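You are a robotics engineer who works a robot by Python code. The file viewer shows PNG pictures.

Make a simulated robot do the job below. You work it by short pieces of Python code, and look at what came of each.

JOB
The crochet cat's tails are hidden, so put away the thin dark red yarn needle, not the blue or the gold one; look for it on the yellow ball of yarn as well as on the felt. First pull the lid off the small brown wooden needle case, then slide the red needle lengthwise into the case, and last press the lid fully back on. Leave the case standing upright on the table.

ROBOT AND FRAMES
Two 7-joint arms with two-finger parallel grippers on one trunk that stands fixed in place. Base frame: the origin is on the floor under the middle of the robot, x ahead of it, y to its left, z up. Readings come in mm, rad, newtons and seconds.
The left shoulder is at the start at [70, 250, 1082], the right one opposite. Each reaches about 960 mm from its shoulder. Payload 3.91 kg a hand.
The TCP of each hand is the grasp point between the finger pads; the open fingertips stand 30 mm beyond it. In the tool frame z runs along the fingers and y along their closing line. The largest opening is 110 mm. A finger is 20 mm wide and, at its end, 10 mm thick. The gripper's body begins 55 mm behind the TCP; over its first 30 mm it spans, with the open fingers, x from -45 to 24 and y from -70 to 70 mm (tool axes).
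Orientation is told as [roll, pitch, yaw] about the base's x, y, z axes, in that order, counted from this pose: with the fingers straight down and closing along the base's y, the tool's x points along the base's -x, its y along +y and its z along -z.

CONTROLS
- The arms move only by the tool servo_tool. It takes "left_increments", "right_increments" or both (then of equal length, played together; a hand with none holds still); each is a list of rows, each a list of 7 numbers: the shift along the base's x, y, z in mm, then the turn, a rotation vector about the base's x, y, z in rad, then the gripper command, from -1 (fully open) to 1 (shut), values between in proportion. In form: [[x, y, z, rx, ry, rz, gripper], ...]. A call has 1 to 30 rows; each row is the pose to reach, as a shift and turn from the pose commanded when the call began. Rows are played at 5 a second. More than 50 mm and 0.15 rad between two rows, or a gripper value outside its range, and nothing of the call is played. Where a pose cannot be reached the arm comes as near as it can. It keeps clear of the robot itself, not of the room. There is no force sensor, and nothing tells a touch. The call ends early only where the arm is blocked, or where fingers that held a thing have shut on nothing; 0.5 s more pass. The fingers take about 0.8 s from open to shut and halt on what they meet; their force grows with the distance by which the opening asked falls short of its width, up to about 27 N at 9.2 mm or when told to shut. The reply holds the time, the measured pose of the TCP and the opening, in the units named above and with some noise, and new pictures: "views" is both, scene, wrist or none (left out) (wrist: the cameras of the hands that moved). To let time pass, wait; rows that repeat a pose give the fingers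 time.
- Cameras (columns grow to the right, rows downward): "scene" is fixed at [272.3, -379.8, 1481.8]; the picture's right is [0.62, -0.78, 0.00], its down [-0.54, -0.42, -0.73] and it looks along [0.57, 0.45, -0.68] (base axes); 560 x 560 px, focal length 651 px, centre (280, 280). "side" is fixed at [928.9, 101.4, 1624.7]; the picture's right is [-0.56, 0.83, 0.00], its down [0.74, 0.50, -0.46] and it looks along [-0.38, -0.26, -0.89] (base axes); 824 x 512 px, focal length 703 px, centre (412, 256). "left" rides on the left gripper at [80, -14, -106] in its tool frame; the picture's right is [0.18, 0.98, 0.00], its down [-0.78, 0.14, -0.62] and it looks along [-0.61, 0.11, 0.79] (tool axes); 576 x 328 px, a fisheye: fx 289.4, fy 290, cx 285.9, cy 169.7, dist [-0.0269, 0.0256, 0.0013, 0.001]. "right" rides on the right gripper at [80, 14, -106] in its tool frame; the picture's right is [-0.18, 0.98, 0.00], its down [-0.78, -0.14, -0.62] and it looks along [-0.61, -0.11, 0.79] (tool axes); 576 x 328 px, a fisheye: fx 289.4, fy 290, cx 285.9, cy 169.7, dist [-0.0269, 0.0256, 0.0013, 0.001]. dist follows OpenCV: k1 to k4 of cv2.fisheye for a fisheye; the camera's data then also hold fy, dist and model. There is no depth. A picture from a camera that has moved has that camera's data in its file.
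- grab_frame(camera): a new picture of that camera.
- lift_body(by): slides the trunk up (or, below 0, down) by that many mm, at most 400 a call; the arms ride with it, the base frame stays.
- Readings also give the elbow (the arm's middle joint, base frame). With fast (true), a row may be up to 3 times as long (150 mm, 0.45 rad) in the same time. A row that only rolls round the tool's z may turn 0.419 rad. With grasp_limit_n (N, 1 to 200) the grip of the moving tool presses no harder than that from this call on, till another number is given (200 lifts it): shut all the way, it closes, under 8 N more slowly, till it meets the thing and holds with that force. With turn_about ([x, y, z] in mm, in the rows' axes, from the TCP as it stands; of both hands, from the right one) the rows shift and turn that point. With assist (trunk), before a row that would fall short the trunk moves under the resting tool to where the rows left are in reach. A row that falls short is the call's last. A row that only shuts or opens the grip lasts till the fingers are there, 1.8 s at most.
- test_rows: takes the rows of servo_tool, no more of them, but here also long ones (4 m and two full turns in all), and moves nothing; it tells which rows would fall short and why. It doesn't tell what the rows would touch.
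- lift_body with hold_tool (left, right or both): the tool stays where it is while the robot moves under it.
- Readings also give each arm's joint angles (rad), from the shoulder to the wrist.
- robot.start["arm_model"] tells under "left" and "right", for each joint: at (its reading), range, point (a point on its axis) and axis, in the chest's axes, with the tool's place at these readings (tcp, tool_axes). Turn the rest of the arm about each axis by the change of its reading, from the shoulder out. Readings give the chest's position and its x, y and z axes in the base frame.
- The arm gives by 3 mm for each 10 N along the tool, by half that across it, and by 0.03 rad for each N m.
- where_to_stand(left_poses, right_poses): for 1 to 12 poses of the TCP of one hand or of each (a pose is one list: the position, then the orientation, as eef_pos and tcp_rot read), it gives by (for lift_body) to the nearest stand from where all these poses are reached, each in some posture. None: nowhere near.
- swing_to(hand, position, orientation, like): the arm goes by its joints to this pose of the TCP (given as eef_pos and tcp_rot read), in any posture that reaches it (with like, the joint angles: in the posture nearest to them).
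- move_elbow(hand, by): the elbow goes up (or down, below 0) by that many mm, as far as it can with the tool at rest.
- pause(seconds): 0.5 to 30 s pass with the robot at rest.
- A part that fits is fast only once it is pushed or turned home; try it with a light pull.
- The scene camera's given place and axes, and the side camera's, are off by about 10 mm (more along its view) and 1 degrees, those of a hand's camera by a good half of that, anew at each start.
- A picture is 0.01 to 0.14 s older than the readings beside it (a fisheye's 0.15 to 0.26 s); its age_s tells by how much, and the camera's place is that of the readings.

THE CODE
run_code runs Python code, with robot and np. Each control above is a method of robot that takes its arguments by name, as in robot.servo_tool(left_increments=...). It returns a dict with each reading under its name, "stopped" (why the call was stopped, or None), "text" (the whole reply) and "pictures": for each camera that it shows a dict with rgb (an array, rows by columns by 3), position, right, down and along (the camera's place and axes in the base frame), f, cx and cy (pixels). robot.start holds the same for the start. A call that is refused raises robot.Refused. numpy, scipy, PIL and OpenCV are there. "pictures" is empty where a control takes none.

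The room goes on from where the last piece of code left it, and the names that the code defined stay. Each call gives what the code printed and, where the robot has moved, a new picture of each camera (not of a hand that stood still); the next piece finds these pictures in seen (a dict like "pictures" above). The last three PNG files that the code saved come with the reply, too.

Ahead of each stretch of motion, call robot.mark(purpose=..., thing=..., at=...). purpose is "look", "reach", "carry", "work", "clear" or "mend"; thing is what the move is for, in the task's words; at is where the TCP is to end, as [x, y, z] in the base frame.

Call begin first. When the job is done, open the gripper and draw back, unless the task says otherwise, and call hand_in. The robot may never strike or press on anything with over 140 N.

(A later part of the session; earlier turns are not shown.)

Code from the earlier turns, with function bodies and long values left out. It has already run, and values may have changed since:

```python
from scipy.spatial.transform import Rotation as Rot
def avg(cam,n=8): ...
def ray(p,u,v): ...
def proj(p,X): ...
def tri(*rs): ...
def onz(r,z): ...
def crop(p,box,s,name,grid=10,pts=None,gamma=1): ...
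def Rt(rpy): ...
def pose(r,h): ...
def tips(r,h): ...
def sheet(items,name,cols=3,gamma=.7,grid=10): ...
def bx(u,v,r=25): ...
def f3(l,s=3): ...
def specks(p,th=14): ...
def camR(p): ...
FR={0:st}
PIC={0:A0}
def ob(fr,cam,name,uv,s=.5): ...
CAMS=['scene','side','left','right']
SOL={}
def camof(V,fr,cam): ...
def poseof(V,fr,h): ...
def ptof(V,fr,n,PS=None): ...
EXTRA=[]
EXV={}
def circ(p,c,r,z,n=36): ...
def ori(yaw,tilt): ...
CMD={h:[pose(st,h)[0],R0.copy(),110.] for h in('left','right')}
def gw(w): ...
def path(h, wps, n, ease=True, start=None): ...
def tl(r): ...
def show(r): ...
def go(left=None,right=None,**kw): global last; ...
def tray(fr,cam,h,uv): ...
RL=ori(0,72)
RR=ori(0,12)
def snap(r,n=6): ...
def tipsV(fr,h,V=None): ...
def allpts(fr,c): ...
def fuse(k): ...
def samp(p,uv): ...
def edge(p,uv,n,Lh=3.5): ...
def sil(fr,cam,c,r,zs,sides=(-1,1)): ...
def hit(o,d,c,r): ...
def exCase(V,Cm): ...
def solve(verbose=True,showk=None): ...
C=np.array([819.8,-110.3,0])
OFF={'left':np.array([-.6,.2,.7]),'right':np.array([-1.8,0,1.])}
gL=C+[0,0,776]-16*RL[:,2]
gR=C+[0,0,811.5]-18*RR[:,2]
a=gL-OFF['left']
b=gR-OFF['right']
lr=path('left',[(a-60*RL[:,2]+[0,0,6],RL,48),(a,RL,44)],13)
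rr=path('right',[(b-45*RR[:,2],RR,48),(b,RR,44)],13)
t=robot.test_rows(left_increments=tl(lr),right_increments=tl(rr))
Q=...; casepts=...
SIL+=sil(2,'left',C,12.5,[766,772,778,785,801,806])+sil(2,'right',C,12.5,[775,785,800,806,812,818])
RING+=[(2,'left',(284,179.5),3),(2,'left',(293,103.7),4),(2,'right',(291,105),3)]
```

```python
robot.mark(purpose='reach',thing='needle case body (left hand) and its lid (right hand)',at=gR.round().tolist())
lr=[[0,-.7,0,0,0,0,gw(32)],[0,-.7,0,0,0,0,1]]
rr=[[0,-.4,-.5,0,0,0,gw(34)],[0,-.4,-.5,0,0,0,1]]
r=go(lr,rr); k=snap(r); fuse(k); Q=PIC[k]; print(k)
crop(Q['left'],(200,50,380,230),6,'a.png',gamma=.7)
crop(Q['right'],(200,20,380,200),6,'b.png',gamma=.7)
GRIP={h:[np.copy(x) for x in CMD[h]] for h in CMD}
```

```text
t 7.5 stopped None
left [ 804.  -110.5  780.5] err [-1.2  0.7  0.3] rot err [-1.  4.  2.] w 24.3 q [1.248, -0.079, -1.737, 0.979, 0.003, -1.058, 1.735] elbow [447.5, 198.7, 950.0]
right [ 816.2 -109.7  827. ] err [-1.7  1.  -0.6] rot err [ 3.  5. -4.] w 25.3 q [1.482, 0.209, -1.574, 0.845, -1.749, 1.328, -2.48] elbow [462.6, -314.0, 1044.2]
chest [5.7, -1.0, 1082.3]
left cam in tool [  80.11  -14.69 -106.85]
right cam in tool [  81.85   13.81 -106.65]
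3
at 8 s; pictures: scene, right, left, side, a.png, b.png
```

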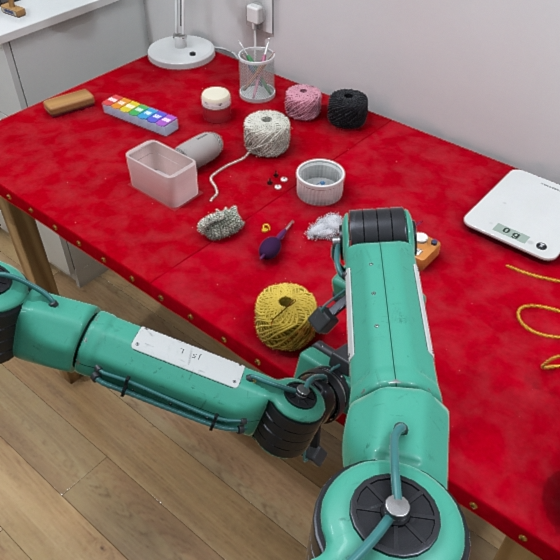

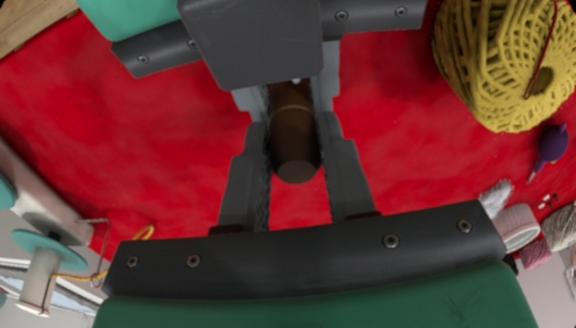

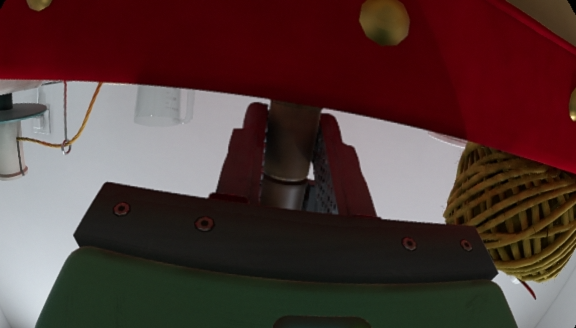

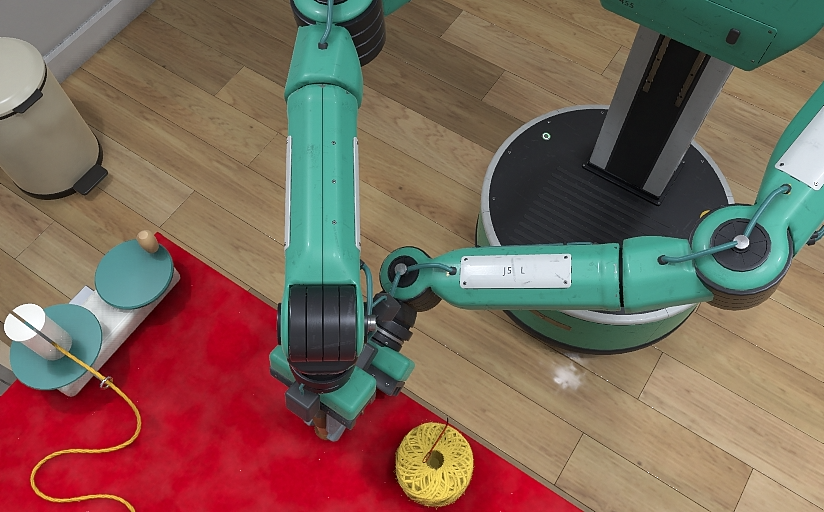

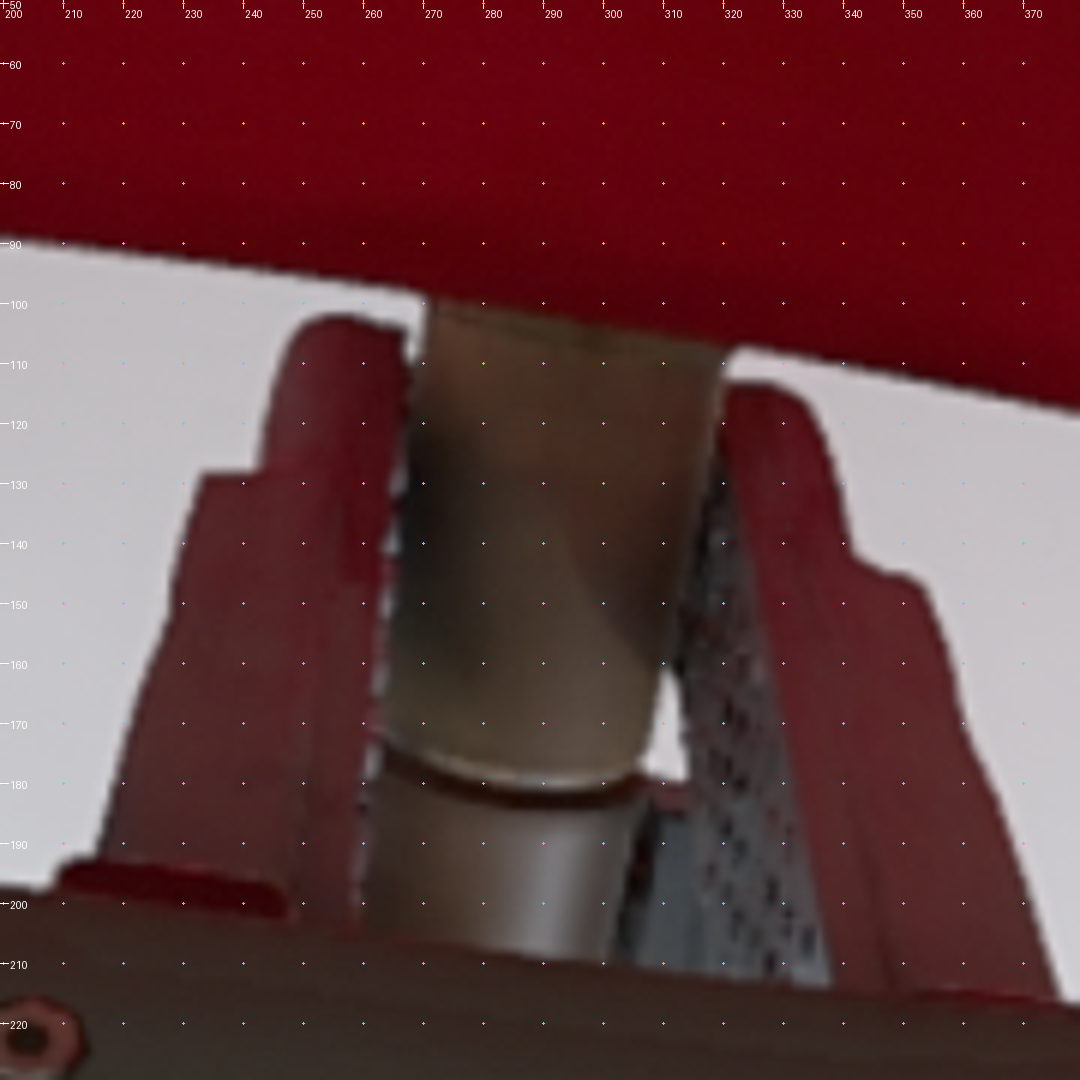

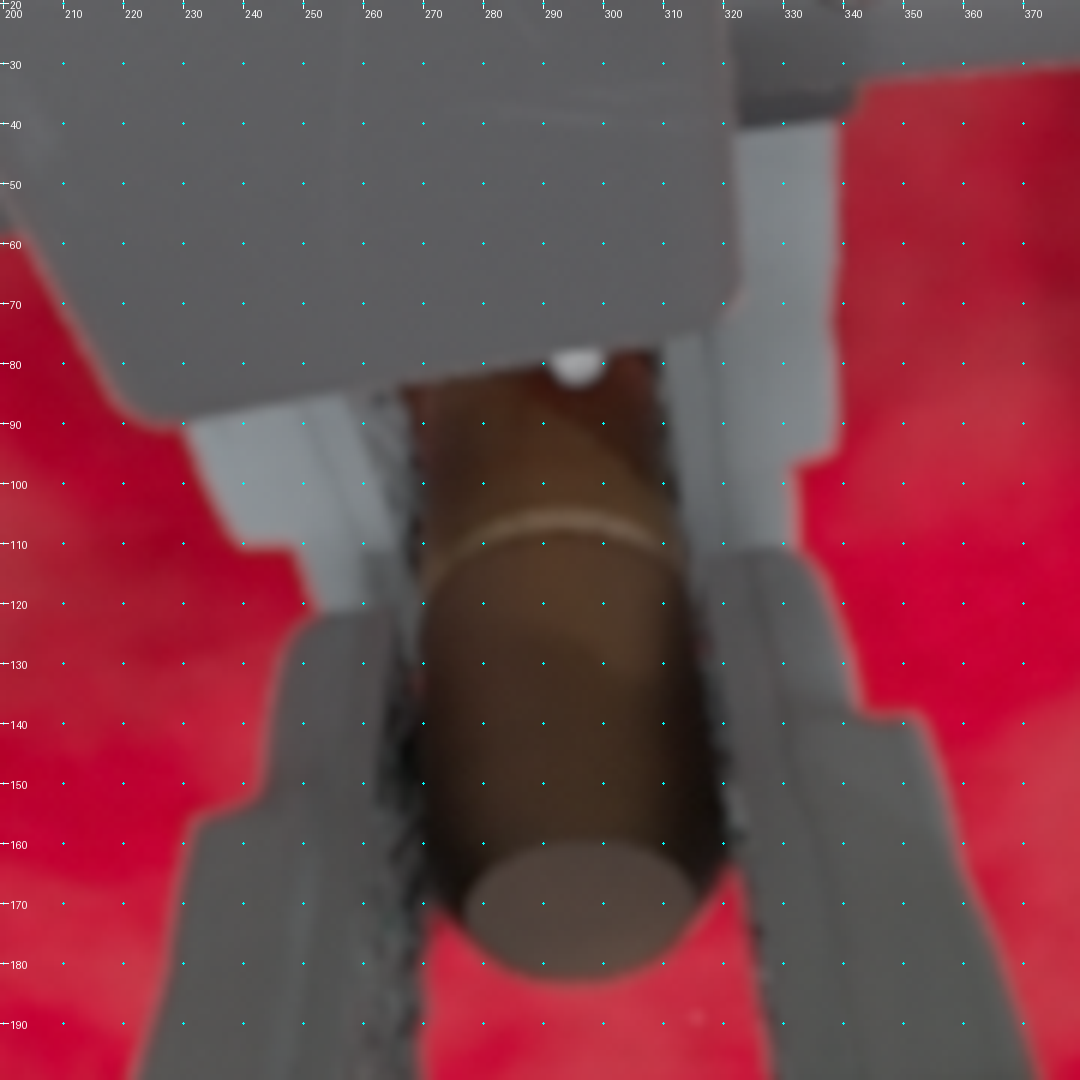

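```python
robot.mark(purpose='work',thing='pull the lid off the needle case',at=(gR+[0,0,40]).round().tolist())
zs=[2,4.5,7,9.5,12,15,18,22,27,33,38,40]
r=go(None,[[0,0,z,0,0,0,1] for z in zs]); k=snap(r); fuse(k); Q=PIC[k]; print(k)
crop(Q['left'],(200,50,380,230),6,'a.png',gamma=.7)
crop(Q['right'],(200,0,380,200),6,'b.png',gamma=.7,pts=casepts(k,'right',SOL['case'],[(12.4,793),(12.4,757.8)]))
```

```text
t 10.2 stopped None
left [ 804.  -110.1  780.3] err [-1.2  1.1  0.1] rot err [-2.  4.  0.] w 24.3 q [1.248, -0.079, -1.737, 0.979, 0.003, -1.058, 1.737] elbow [447.5, 198.7, 950.0]
right [ 815.1 -110.9  868.5] err [-2.8 -0.2  0.9] rot err [ 1.  5. -5.] w 25.3 q [1.534, 0.222, -1.56, 0.871, -1.73, 1.384, -2.475] elbow [463.9, -319.5, 1069.0]
chest [5.6, -1.0, 1082.3]
left cam in tool [  80.21  -15.1  -106.79]
right cam in tool [  79.01   13.81 -106.6 ]
4
at 10 s; pictures: scene, right, side, a.png, b.png
```

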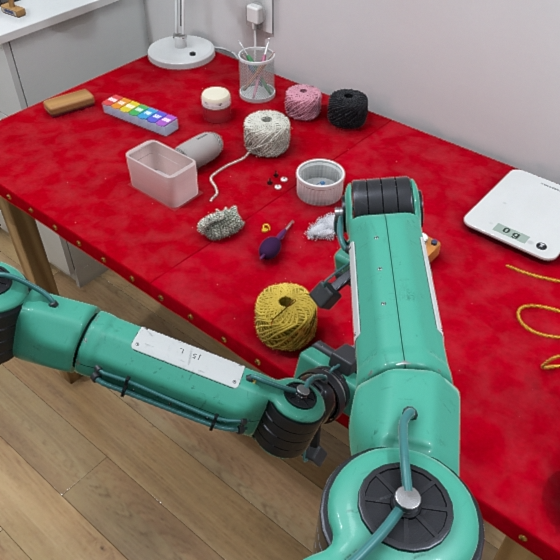

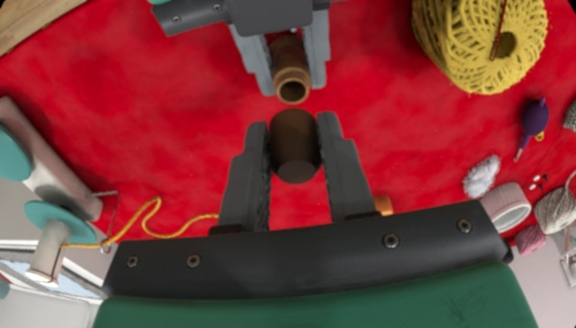

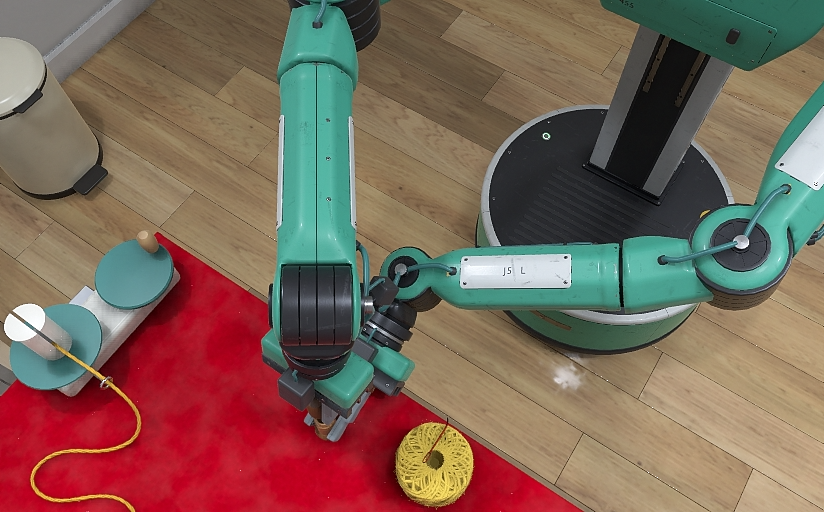

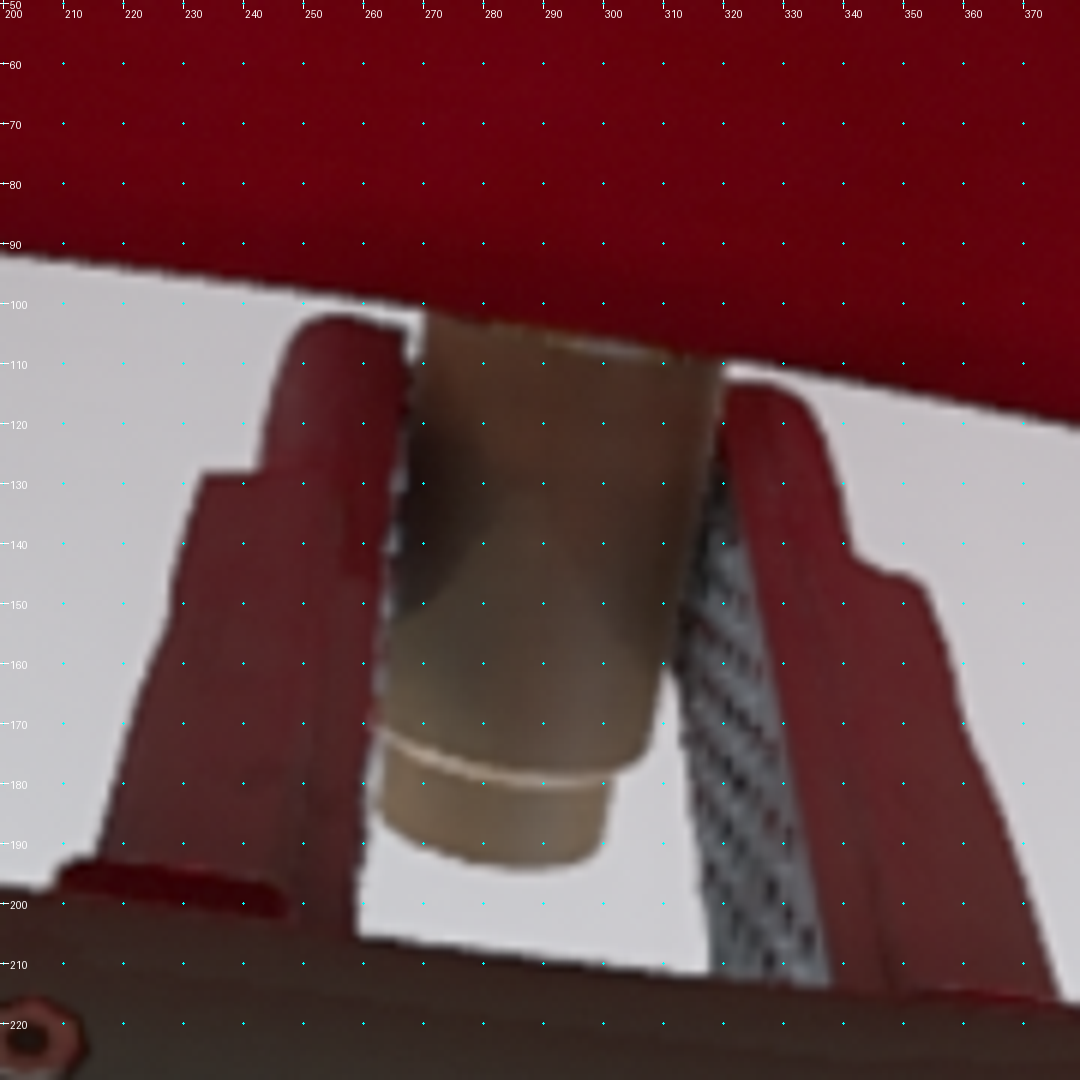

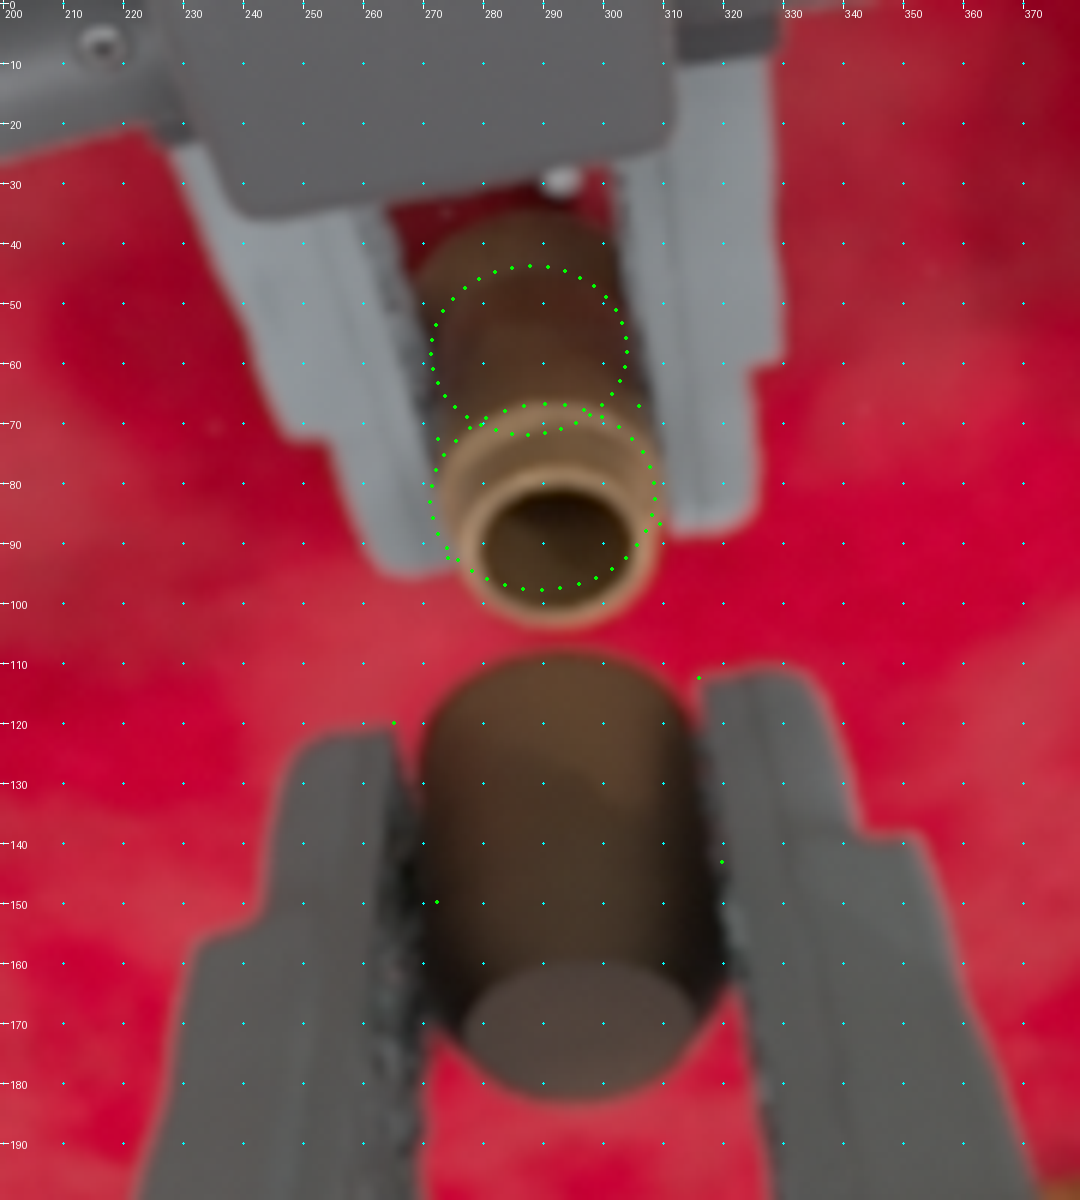

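```python
RN=ori(.9,0)
p0=CMD['left'][0]
pre=np.array([780.5,20.5,866.])
lr=[[0,0,0,0,0,0,gw(34)],[0,0,0,0,0,0,gw(44)]]+path('left',[(p0-42*RL[:,2]+[0,0,2],RL,46),(np.array([752,-80,850.]),ori(0,54),40),(np.array([772,5,885.]),ori(.7,12),24),(pre,RN,18)],18,start=[p0,RL,44])
park=np.array([797,-200,895.])
rr=path('right',[(park,RR,0)],7); rr=rr+[rr[-1]]*(len(lr)-len(rr))
t=robot.test_rows(left_increments=tl(lr),right_increments=tl(rr)); print(t['text'])
print(np.linalg.norm(np.diff(np.array(lr)[:,3:6],axis=0),axis=1).max())
if t['text'].startswith('every'):
    robot.mark(purpose='reach',thing='thin dark red yarn needle',at=[779,21,843])
    r=go(lr,rr); k=snap(r); fuse(k); Q=PIC[k]; print(k)
    crop(Q['left'],(200,10,380,180),6,'a.png',gamma=.8,pts=allpts(k,'left'))
    sheet([(Q['right'],(470,10,576,130),7,allpts(k,'right')),(Q['scene'],(245,255,325,345),9,allpts(k,'scene'))],'b.png')
```

```text
every row is in reach
0.10266763956729365
t 14.6 stopped None
left [778.9  20.2 866.8] err [-1.6 -0.3  0.8] rot err [ 1.  4. -2.] w 19.3 q [1.461, -0.005, -1.318, 0.661, 1.302, -1.635, 0.658] elbow [466.0, 229.0, 1039.3]
right [ 795.4 -201.4  896.1] err [-1.6 -1.4  1.1] rot err [ 1.  5. -5.] w 25.2 q [1.567, 0.44, -1.546, 1.072, -1.71, 1.421, -2.499] elbow [441.2, -404.1, 1080.2]
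chest [5.7, -0.3, 1082.0]
left cam in tool [  79.82  -12.88 -106.79]
right cam in tool [  78.84   14.61 -105.45]
5
at 15 s; pictures: scene, right, left, side, a.png, b.png
```

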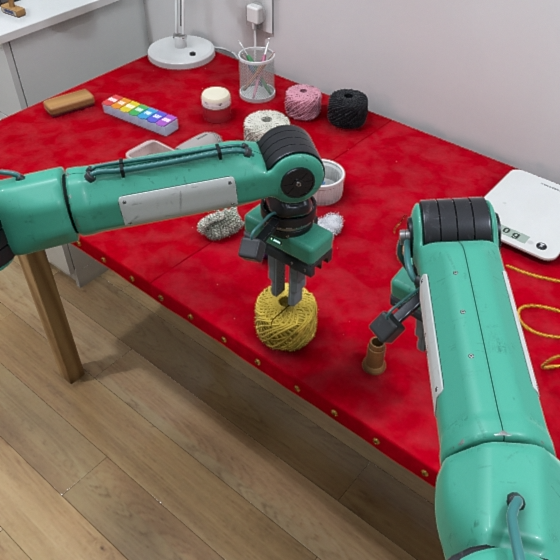

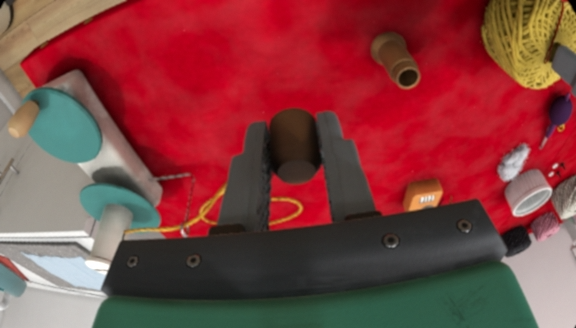

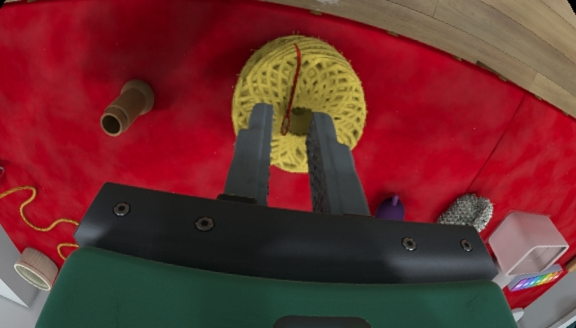

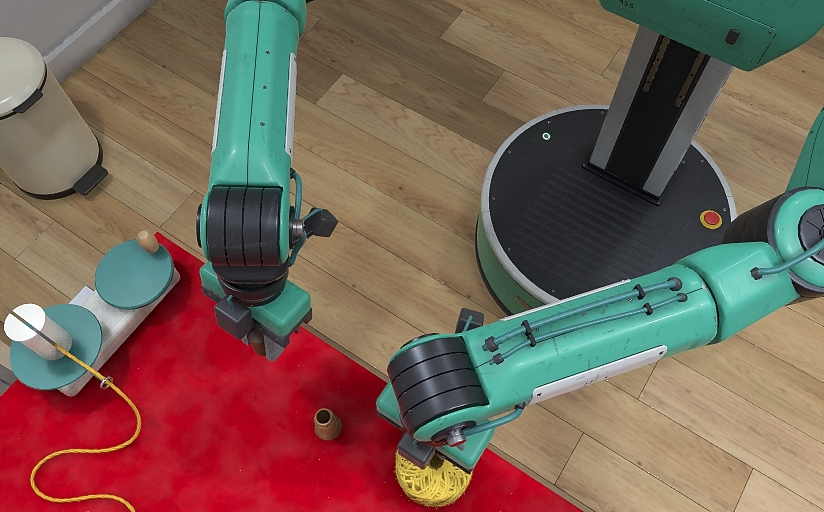

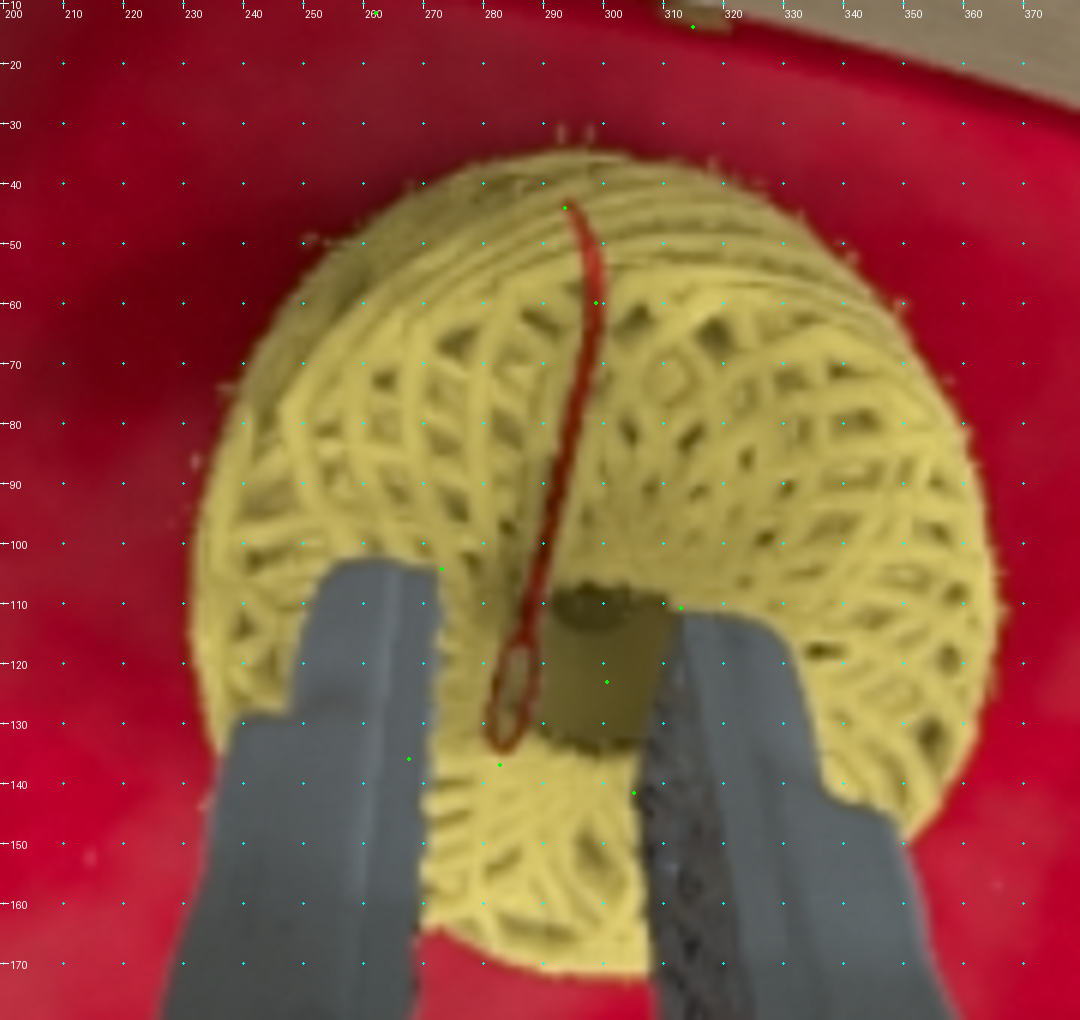

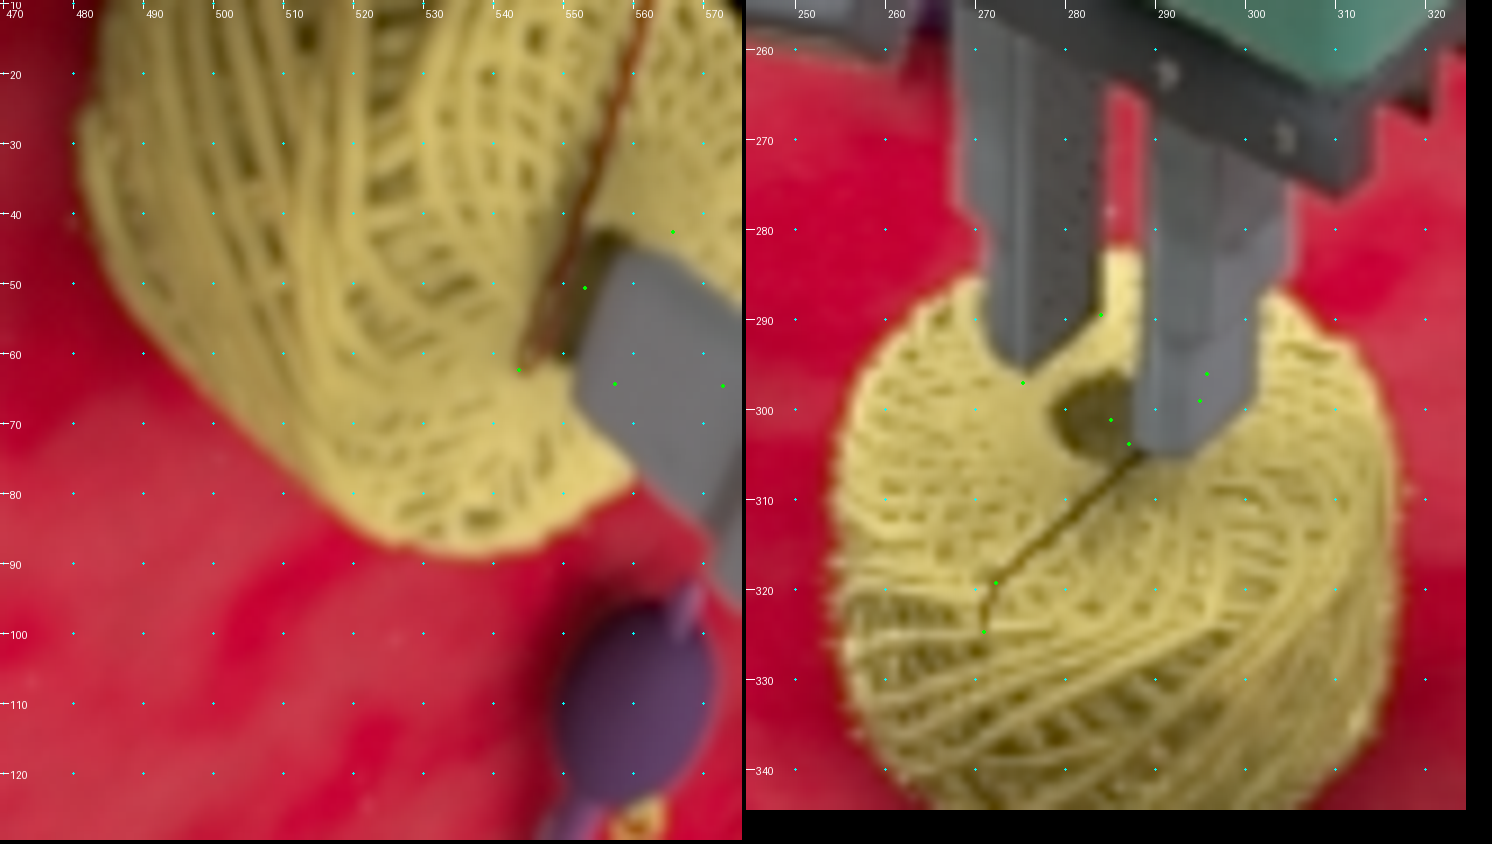

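```python
mp=[(10.3,802),(8.2,802)]
def mouthsheet(k,name,c=None,prof=mp):
    c=SOL['case'] if c is None else c
    sheet([(PIC[k][cam],bx(*proj(camof(SOL,k,cam),[c[0],c[1],800]),25),14,sum([circ(camof(SOL,k,cam),c,r_,z,16) for r_,z in prof],[])) for cam in CAMS],name,cols=2,grid=5)
mouthsheet(5,'a.png')
sheet([(Q['scene'],(262,245,318,310),14,allpts(5,'scene')+[proj(camof(SOL,5,'scene'),ptof(SOL,5,('s','left',1,j))) for j in(-2,-1,1,2)]),(Q['left'],(265,90,325,150),14,allpts(5,'left'))],'b.png',grid=5)
```

```text
at 15 s; pictures: a.png, b.png
```

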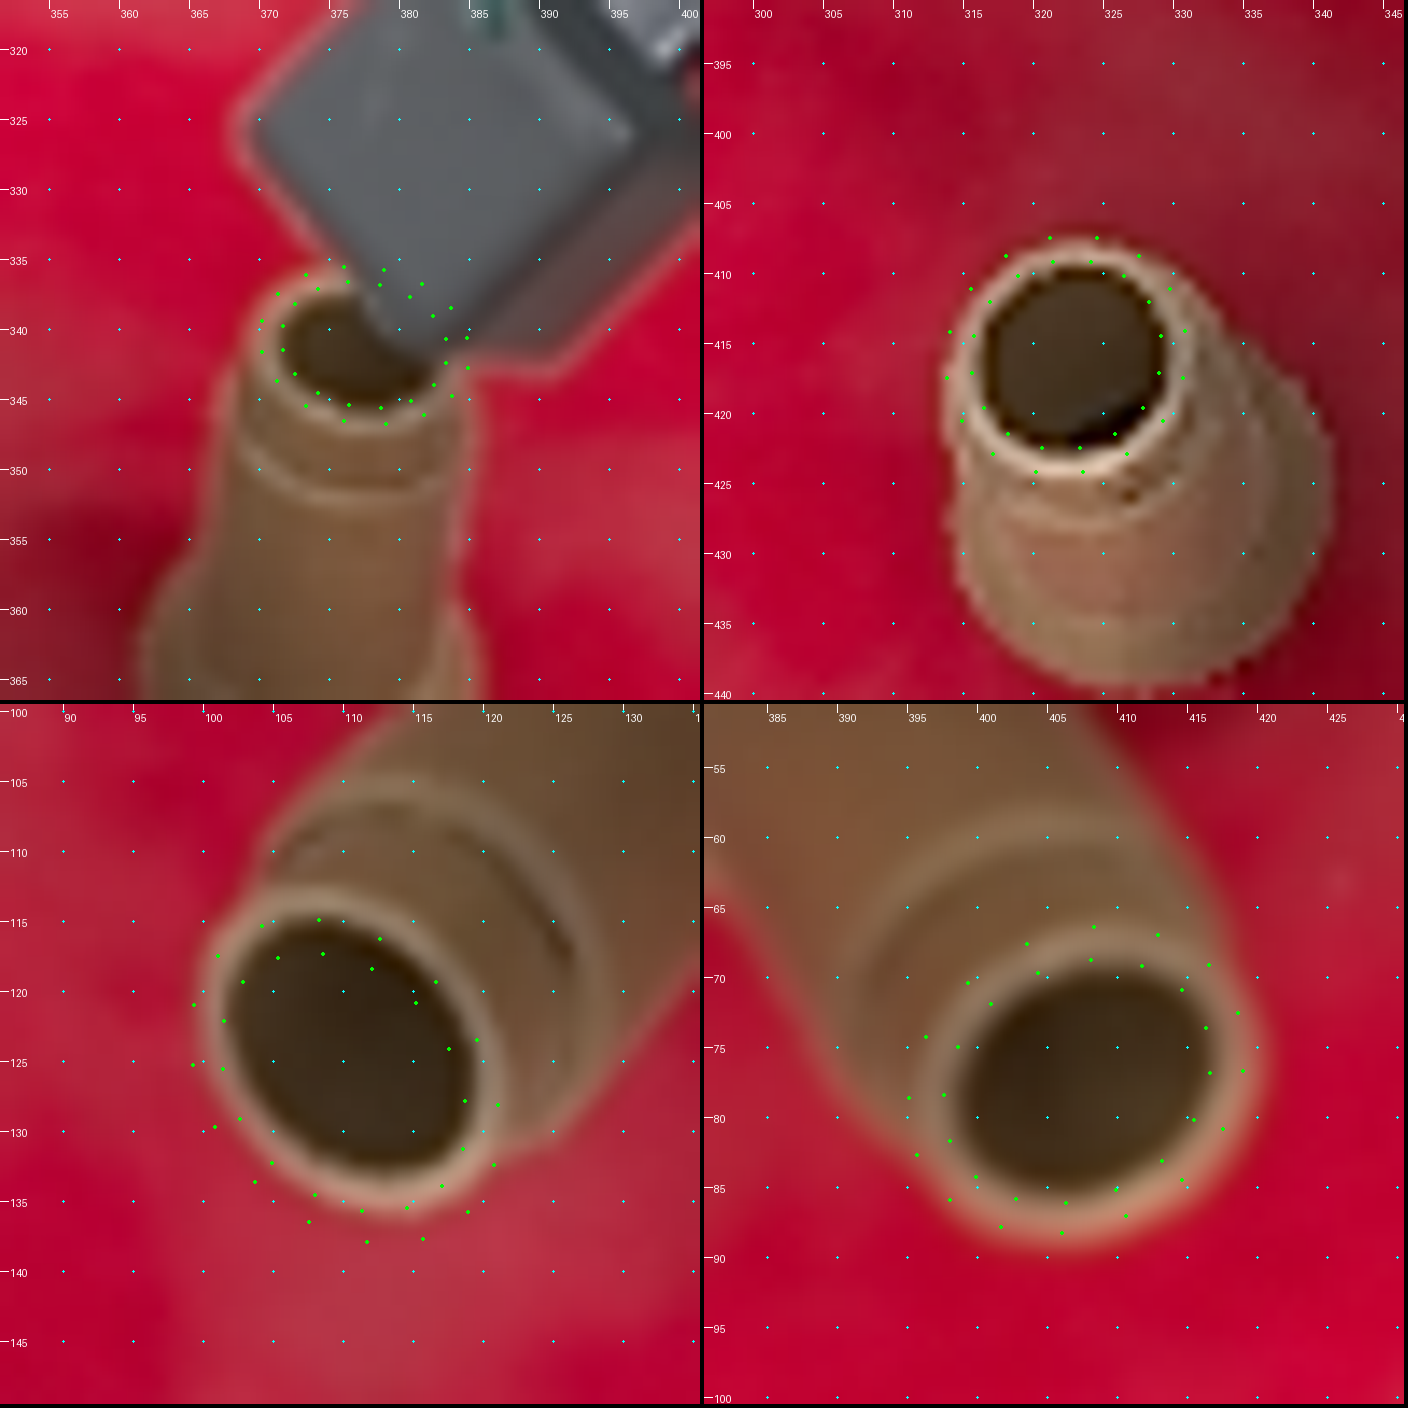

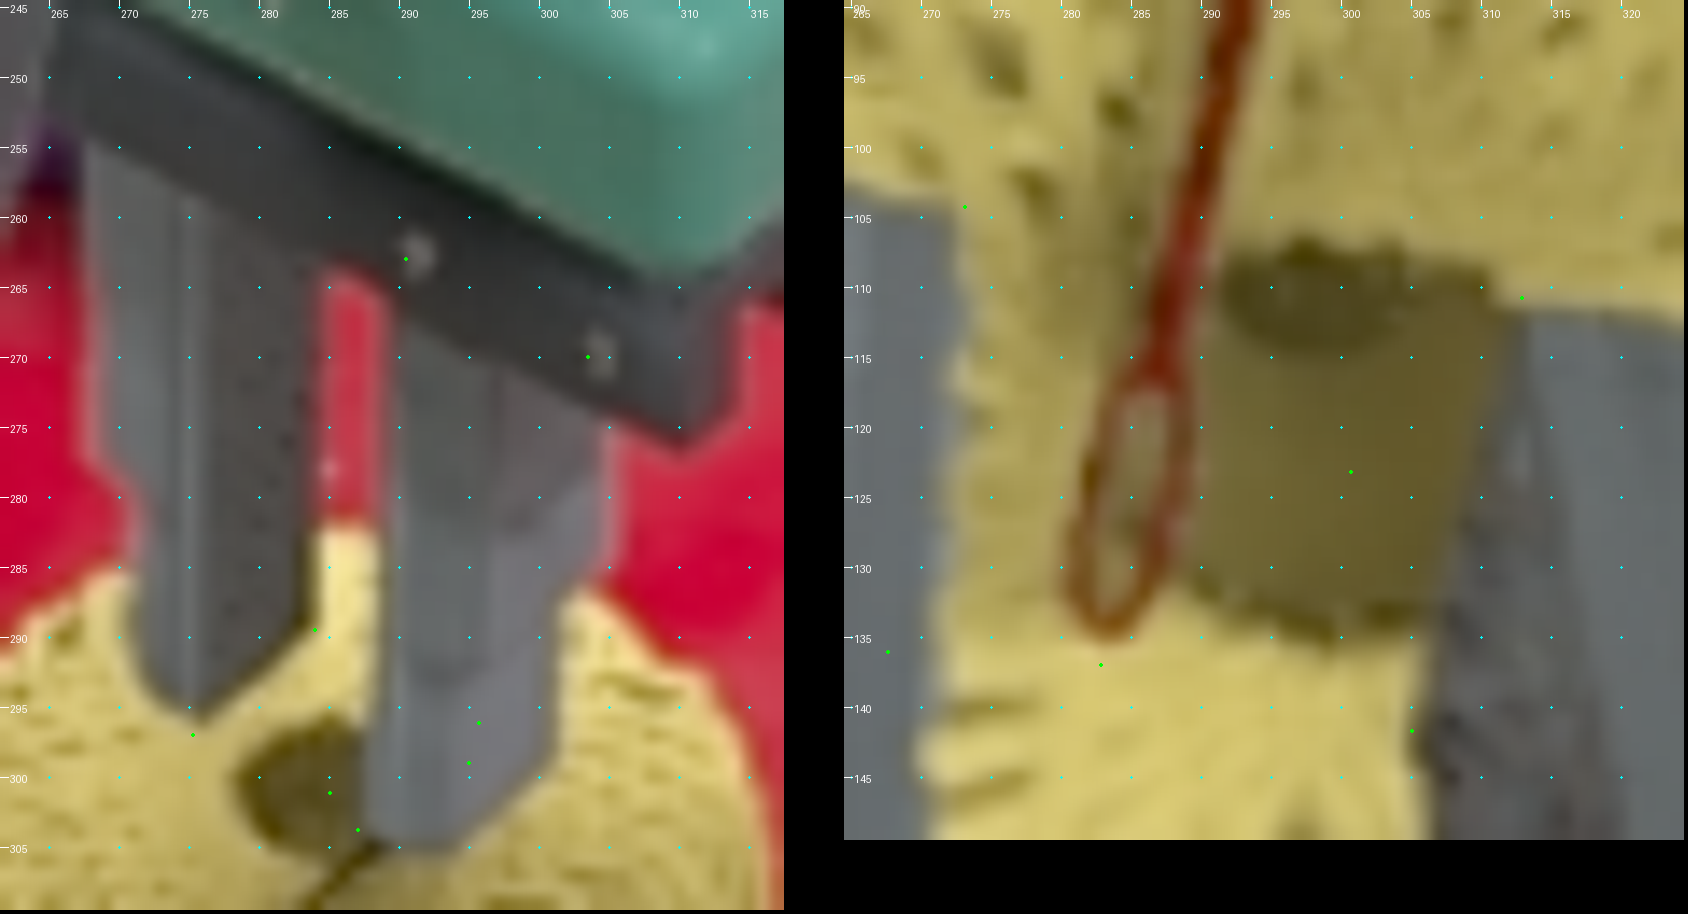

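```python
for cam,uv in[('scene',(377.4,341.2)),('side',(322.8,416)),('left',(110.4,123.6)),('right',(407.6,77.7))]: ob(5,cam,'mouth',uv,.3)
for n,uv,s in[('eye',(283.2,135.3),.5),('tip',(293.8,42.3),.8),('bend',(298.8,58.5),1.2),('hole',(300.7,121.3),.9)]: ob(5,'left',n,uv,s)
ob(5,'right','eye',(544,63),.8)
ob(5,'scene',('f','left',1,1),(275.8,296.6),.5);ob(5,'scene',('f','left',-1,1),(284,289.3),.5)
ob(5,'scene',('s','left',1,-1),(291.2,262.8),.4);ob(5,'scene',('s','left',1,-2),(304.3,269.8),.4)
ob(5,'left',('f','left',1,1),(312.8,111),.6);ob(5,'left',('f','left',1,-1),(272.8,104.3),.6);ob(5,'left',('f','left',-1,1),(304.8,142),.6)
def centre(p,uv,n,Lh=4,ch=1):
    ts=np.linspace(-Lh,Lh,41)
    for it in range(3):
        g=samp(p,uv+ts[:,None]*n)[:,ch]; w=np.clip((g.min()+min(g[:20].max(),g[21:].max()))/2+5-g,0,None); uv=uv+n*(w@ts)/w.sum()
    return uv
NL=[]
for fr,cam,ts in[(0,'side',(.15,.3,.45,.58)),(0,'scene',(.12,.25,.4,.52)),(1,'left',(.15,.3,.42)),(1,'right',(.15,.3,.42,.52)),(2,'right',(.15,.28,.4,.52)),(5,'left',(.12,.25,.38,.5,.58)),(5,'right',(.3,.4,.5))]:
    p=camof(SOL,fr,cam)
    for t_ in ts:
        X=SOL['bend']+(SOL['eye']-SOL['bend'])*t_; u=proj(p,X); tt=proj(p,X+[1,0,0])-u; n=np.array([-tt[1],tt[0]])/np.linalg.norm(tt)
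        NL.append((fr,cam,centre(p,u,n,3.5 if cam in('side','scene') else 4.5)))
EXV['line']=np.array([20.5,814.7,21,814.5])  # y,z at x=755 and x=785
def exLine(V,Cm):
    l=V['line']; a=np.array([755,l[0],l[1]]); e=np.array([785,l[2],l[3]])-a; r=[]
    for fr,cam,uv in NL:
        p=Cm[(fr,cam)]; o,d=ray(p,*uv); n=np.cross(d,e); r.append((a-o)@n/np.linalg.norm(n)/np.linalg.norm(a+e/2-o)*p['f']/.35)
    r+=list((V['eye']-a-e*(V['eye'][0]-755)/30)[1:]/.1)
    return np.array(r)
EXTRA[:]=[exLine,exCase]
solve()
print(exLine(SOL,{(f,c):camof(SOL,f,c) for f in FR for c in CAMS}).round(1))
p,R,w=poseof(SOL,5,'left'); print(p.round(2),(p-CMD['left'][0]).round(2),(Rot.from_matrix(R@CMD['left'][1].T).as_rotvec()*1000).round(1),SOL['line'].round(2))
```

```text
cost 74.55225703103656 518 169
('bias', 'left') [-0.  -0.  -0.1] [0.4 0.4 0.4]
('bias', 'right') [-0.   0.   0.1] [0.4 0.4 0.4]
('e', 0, 'left') [ 0.2  0.2 -0.3 -0.3 -0.1 -1. ] [0.6 0.6 0.7 1.5 1.7 1.6]
('e', 0, 'right') [ 0.3  0.3  0.1 -0.3  0.3 -0. ] [0.6 0.6 0.6 1.4 1.7 1.6]
('e', 1, 'left') [ 0.5  0.1 -0.6  1.5  0.3  0.3] [0.5 0.5 0.5 1.7 2.2 1.8]
('e', 1, 'right') [ 0.3 -0.4 -0.7 -1.3 -1.   0.4] [0.5 0.5 0.5 1.6 2.1 1.7]
('e', 2, 'left') [-2.7 -0.5  0.4  1.4 -0.4 -2.5] [0.6 0.5 0.6 2.1 2.2 2.2]
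('e', 2, 'right') [-0.2  0.3  1.7  1.6  0.7  1.3] [0.5 0.5 0.6 1.9 2.  2. ]
('e', 5, 'left') [ 0.8  0.1  0.1 -0.  -1.6  2.7] [0.6 0.5 0.6 2.2 2.3 2.3]
('e', 5, 'right') [-0.4 -0.1 -0.4 -0.3  0.4  0.1] [0.7 0.6 0.7 2.2 2.4 2.3]
bend [749.3  20.3 814.9] [0.7 0.6 0.8]
case [ 820.3 -110.3   12.4  794.3  758. ] [0.6 0.5 0.1 0.7 0.8]
corner [ 730.1 -488.9  747.7] [1.1 2.  2.2]
eye [801.1  21.1 814.5] [0.7 0.6 0.7]
geo [  9.8   0.9  29.9  23.5  25.2  45.9 -64.5] [0.1 0.1 0.3 0.2 0.1 0.2 0.4]
hole [790.   30.5 812.8] [0.7 0.7 0.8]
knob [ 765.2 -440.5  838.7] [0.9 1.3 1.4]
left [-6.8 -2.6  1.5 -0.6  3.3  1.8] [0.3 0.2 0.5 1.6 1.3 1.1]
line [ 20.9 814.1  21.  814.4] [0.6 0.7 0.6 0.7]
mouth [ 820.1 -110.   801.3] [0.7 0.6 0.8]
right [ -0.2  -3.    1.1 -12.4   9.   -5.2] [0.3 0.2 0.5 1.6 1.3 1.2]
scene [  3.6  -1.7   4.4 -12.5 -12.6 -18.6] [1.6 1.3 1.6 1.7 1.6 1.5]
side [ 5.5  2.6 15.   0.4 -5.   8.9] [1.9 1.7 1.5 2.3 2.2 1.5]
tip [740.9  15.7 813.8] [0.7 0.6 0.8]
top [ 820.3 -110.3  827.1] [0.6 0.5 0.7]
res (2, 'side', ('f', 'left', -1, 1)) [ 1.5 -2.2]
[ 0.7  0.   0.4  0.4  0.4  0.   0.1  0.2  0.7  0.1  1.  -0.5  0.4 -0.1  0.1  0.5  0.1  0.3 -0.1  0.1  0.2 -0.2 -0.4 -0.2  1.4  0.   0.6  0.4  1.4 -0.2  0.9
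  0.3  0.1 -0.3  0.  -0.5 -0.2 -0.  -0.1 -0.1 -0.1 -0.2 -0.4 -0.1  0.3  0.1 -0.2 -0.7 -0.6 -0.7 -0.   0.2  0.3 -0.3 -0.2 -0.3 -0.5  0.3 -1.   0.5  0.4 -0.5
  0.3 -0.3  0.7]
[-0.   0.5 -0.2 -0.1 -0.1 -0.5  0.1 -0.   0.3  0.3  0.3 -0.   0.1  0.6  0.6  1.5 -2.1 -1.4  0.3  0.2 -0.  -0.2 -0.3 -0.4 -0.1  0.3 -0.2  0.2  0.1]
[779.79  20.83 867.22] [-0.71  0.33  1.22] [0.9 2.4 1. ] [ 20.92 814.09  21.04 814.37]
at 15 s; pictures: none, as the robot has not moved
```

```python
robot.mark(purpose='reach',thing='thin dark red yarn needle',at=[779,21,843])
d=np.array([-1.2,.2,-24.6]); 
fs=[.2,.5,.75,.9,1]
r=go([[*(d*[min(1,f*1.4),min(1,f*1.4),f]),0,0,-.006*min(1,f*1.4),gw(14)] for f in fs]); k=snap(r); fuse(k); Q=PIC[k]; print(k)
crop(Q['left'],(230,30,360,180),7,'a.png',gamma=.8,pts=allpts(k,'left'))
sheet([(Q['right'],(506,5,576,85),10,allpts(k,'right')),(Q['scene'],(260,260,320,330),12,allpts(k,'scene')+[proj(camof(SOL,k,'scene'),ptof(SOL,k,('s','left',1,j))) for j in(-2,-1)])],'b.png',grid=5)
mouthsheet(k,'c.png',SOL['mouth'],[(8.2,801.3)])
```

```text
t 16.1 stopped None
left [778.2  22.1 842.6] err [-1.1  1.4  1.2] rot err [1. 3. 4.] w 14.0 q [1.428, -0.003, -1.321, 0.663, 1.285, -1.607, 0.658] elbow [466.5, 228.2, 1031.8]
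right [ 795.2 -201.3  896.3] err [-1.8 -1.3  1.3] rot err [ 1.  5. -5.] w 25.2 q [1.567, 0.44, -1.546, 1.07, -1.71, 1.419, -2.499] elbow [441.2, -404.1, 1080.2]
chest [5.4, -0.1, 1082.0]
left cam in tool [  79.54  -14.89 -106.08]
right cam in tool [  78.75   14.71 -105.42]
6
at 16 s; pictures: scene, left, side, a.png, b.png, c.png
```

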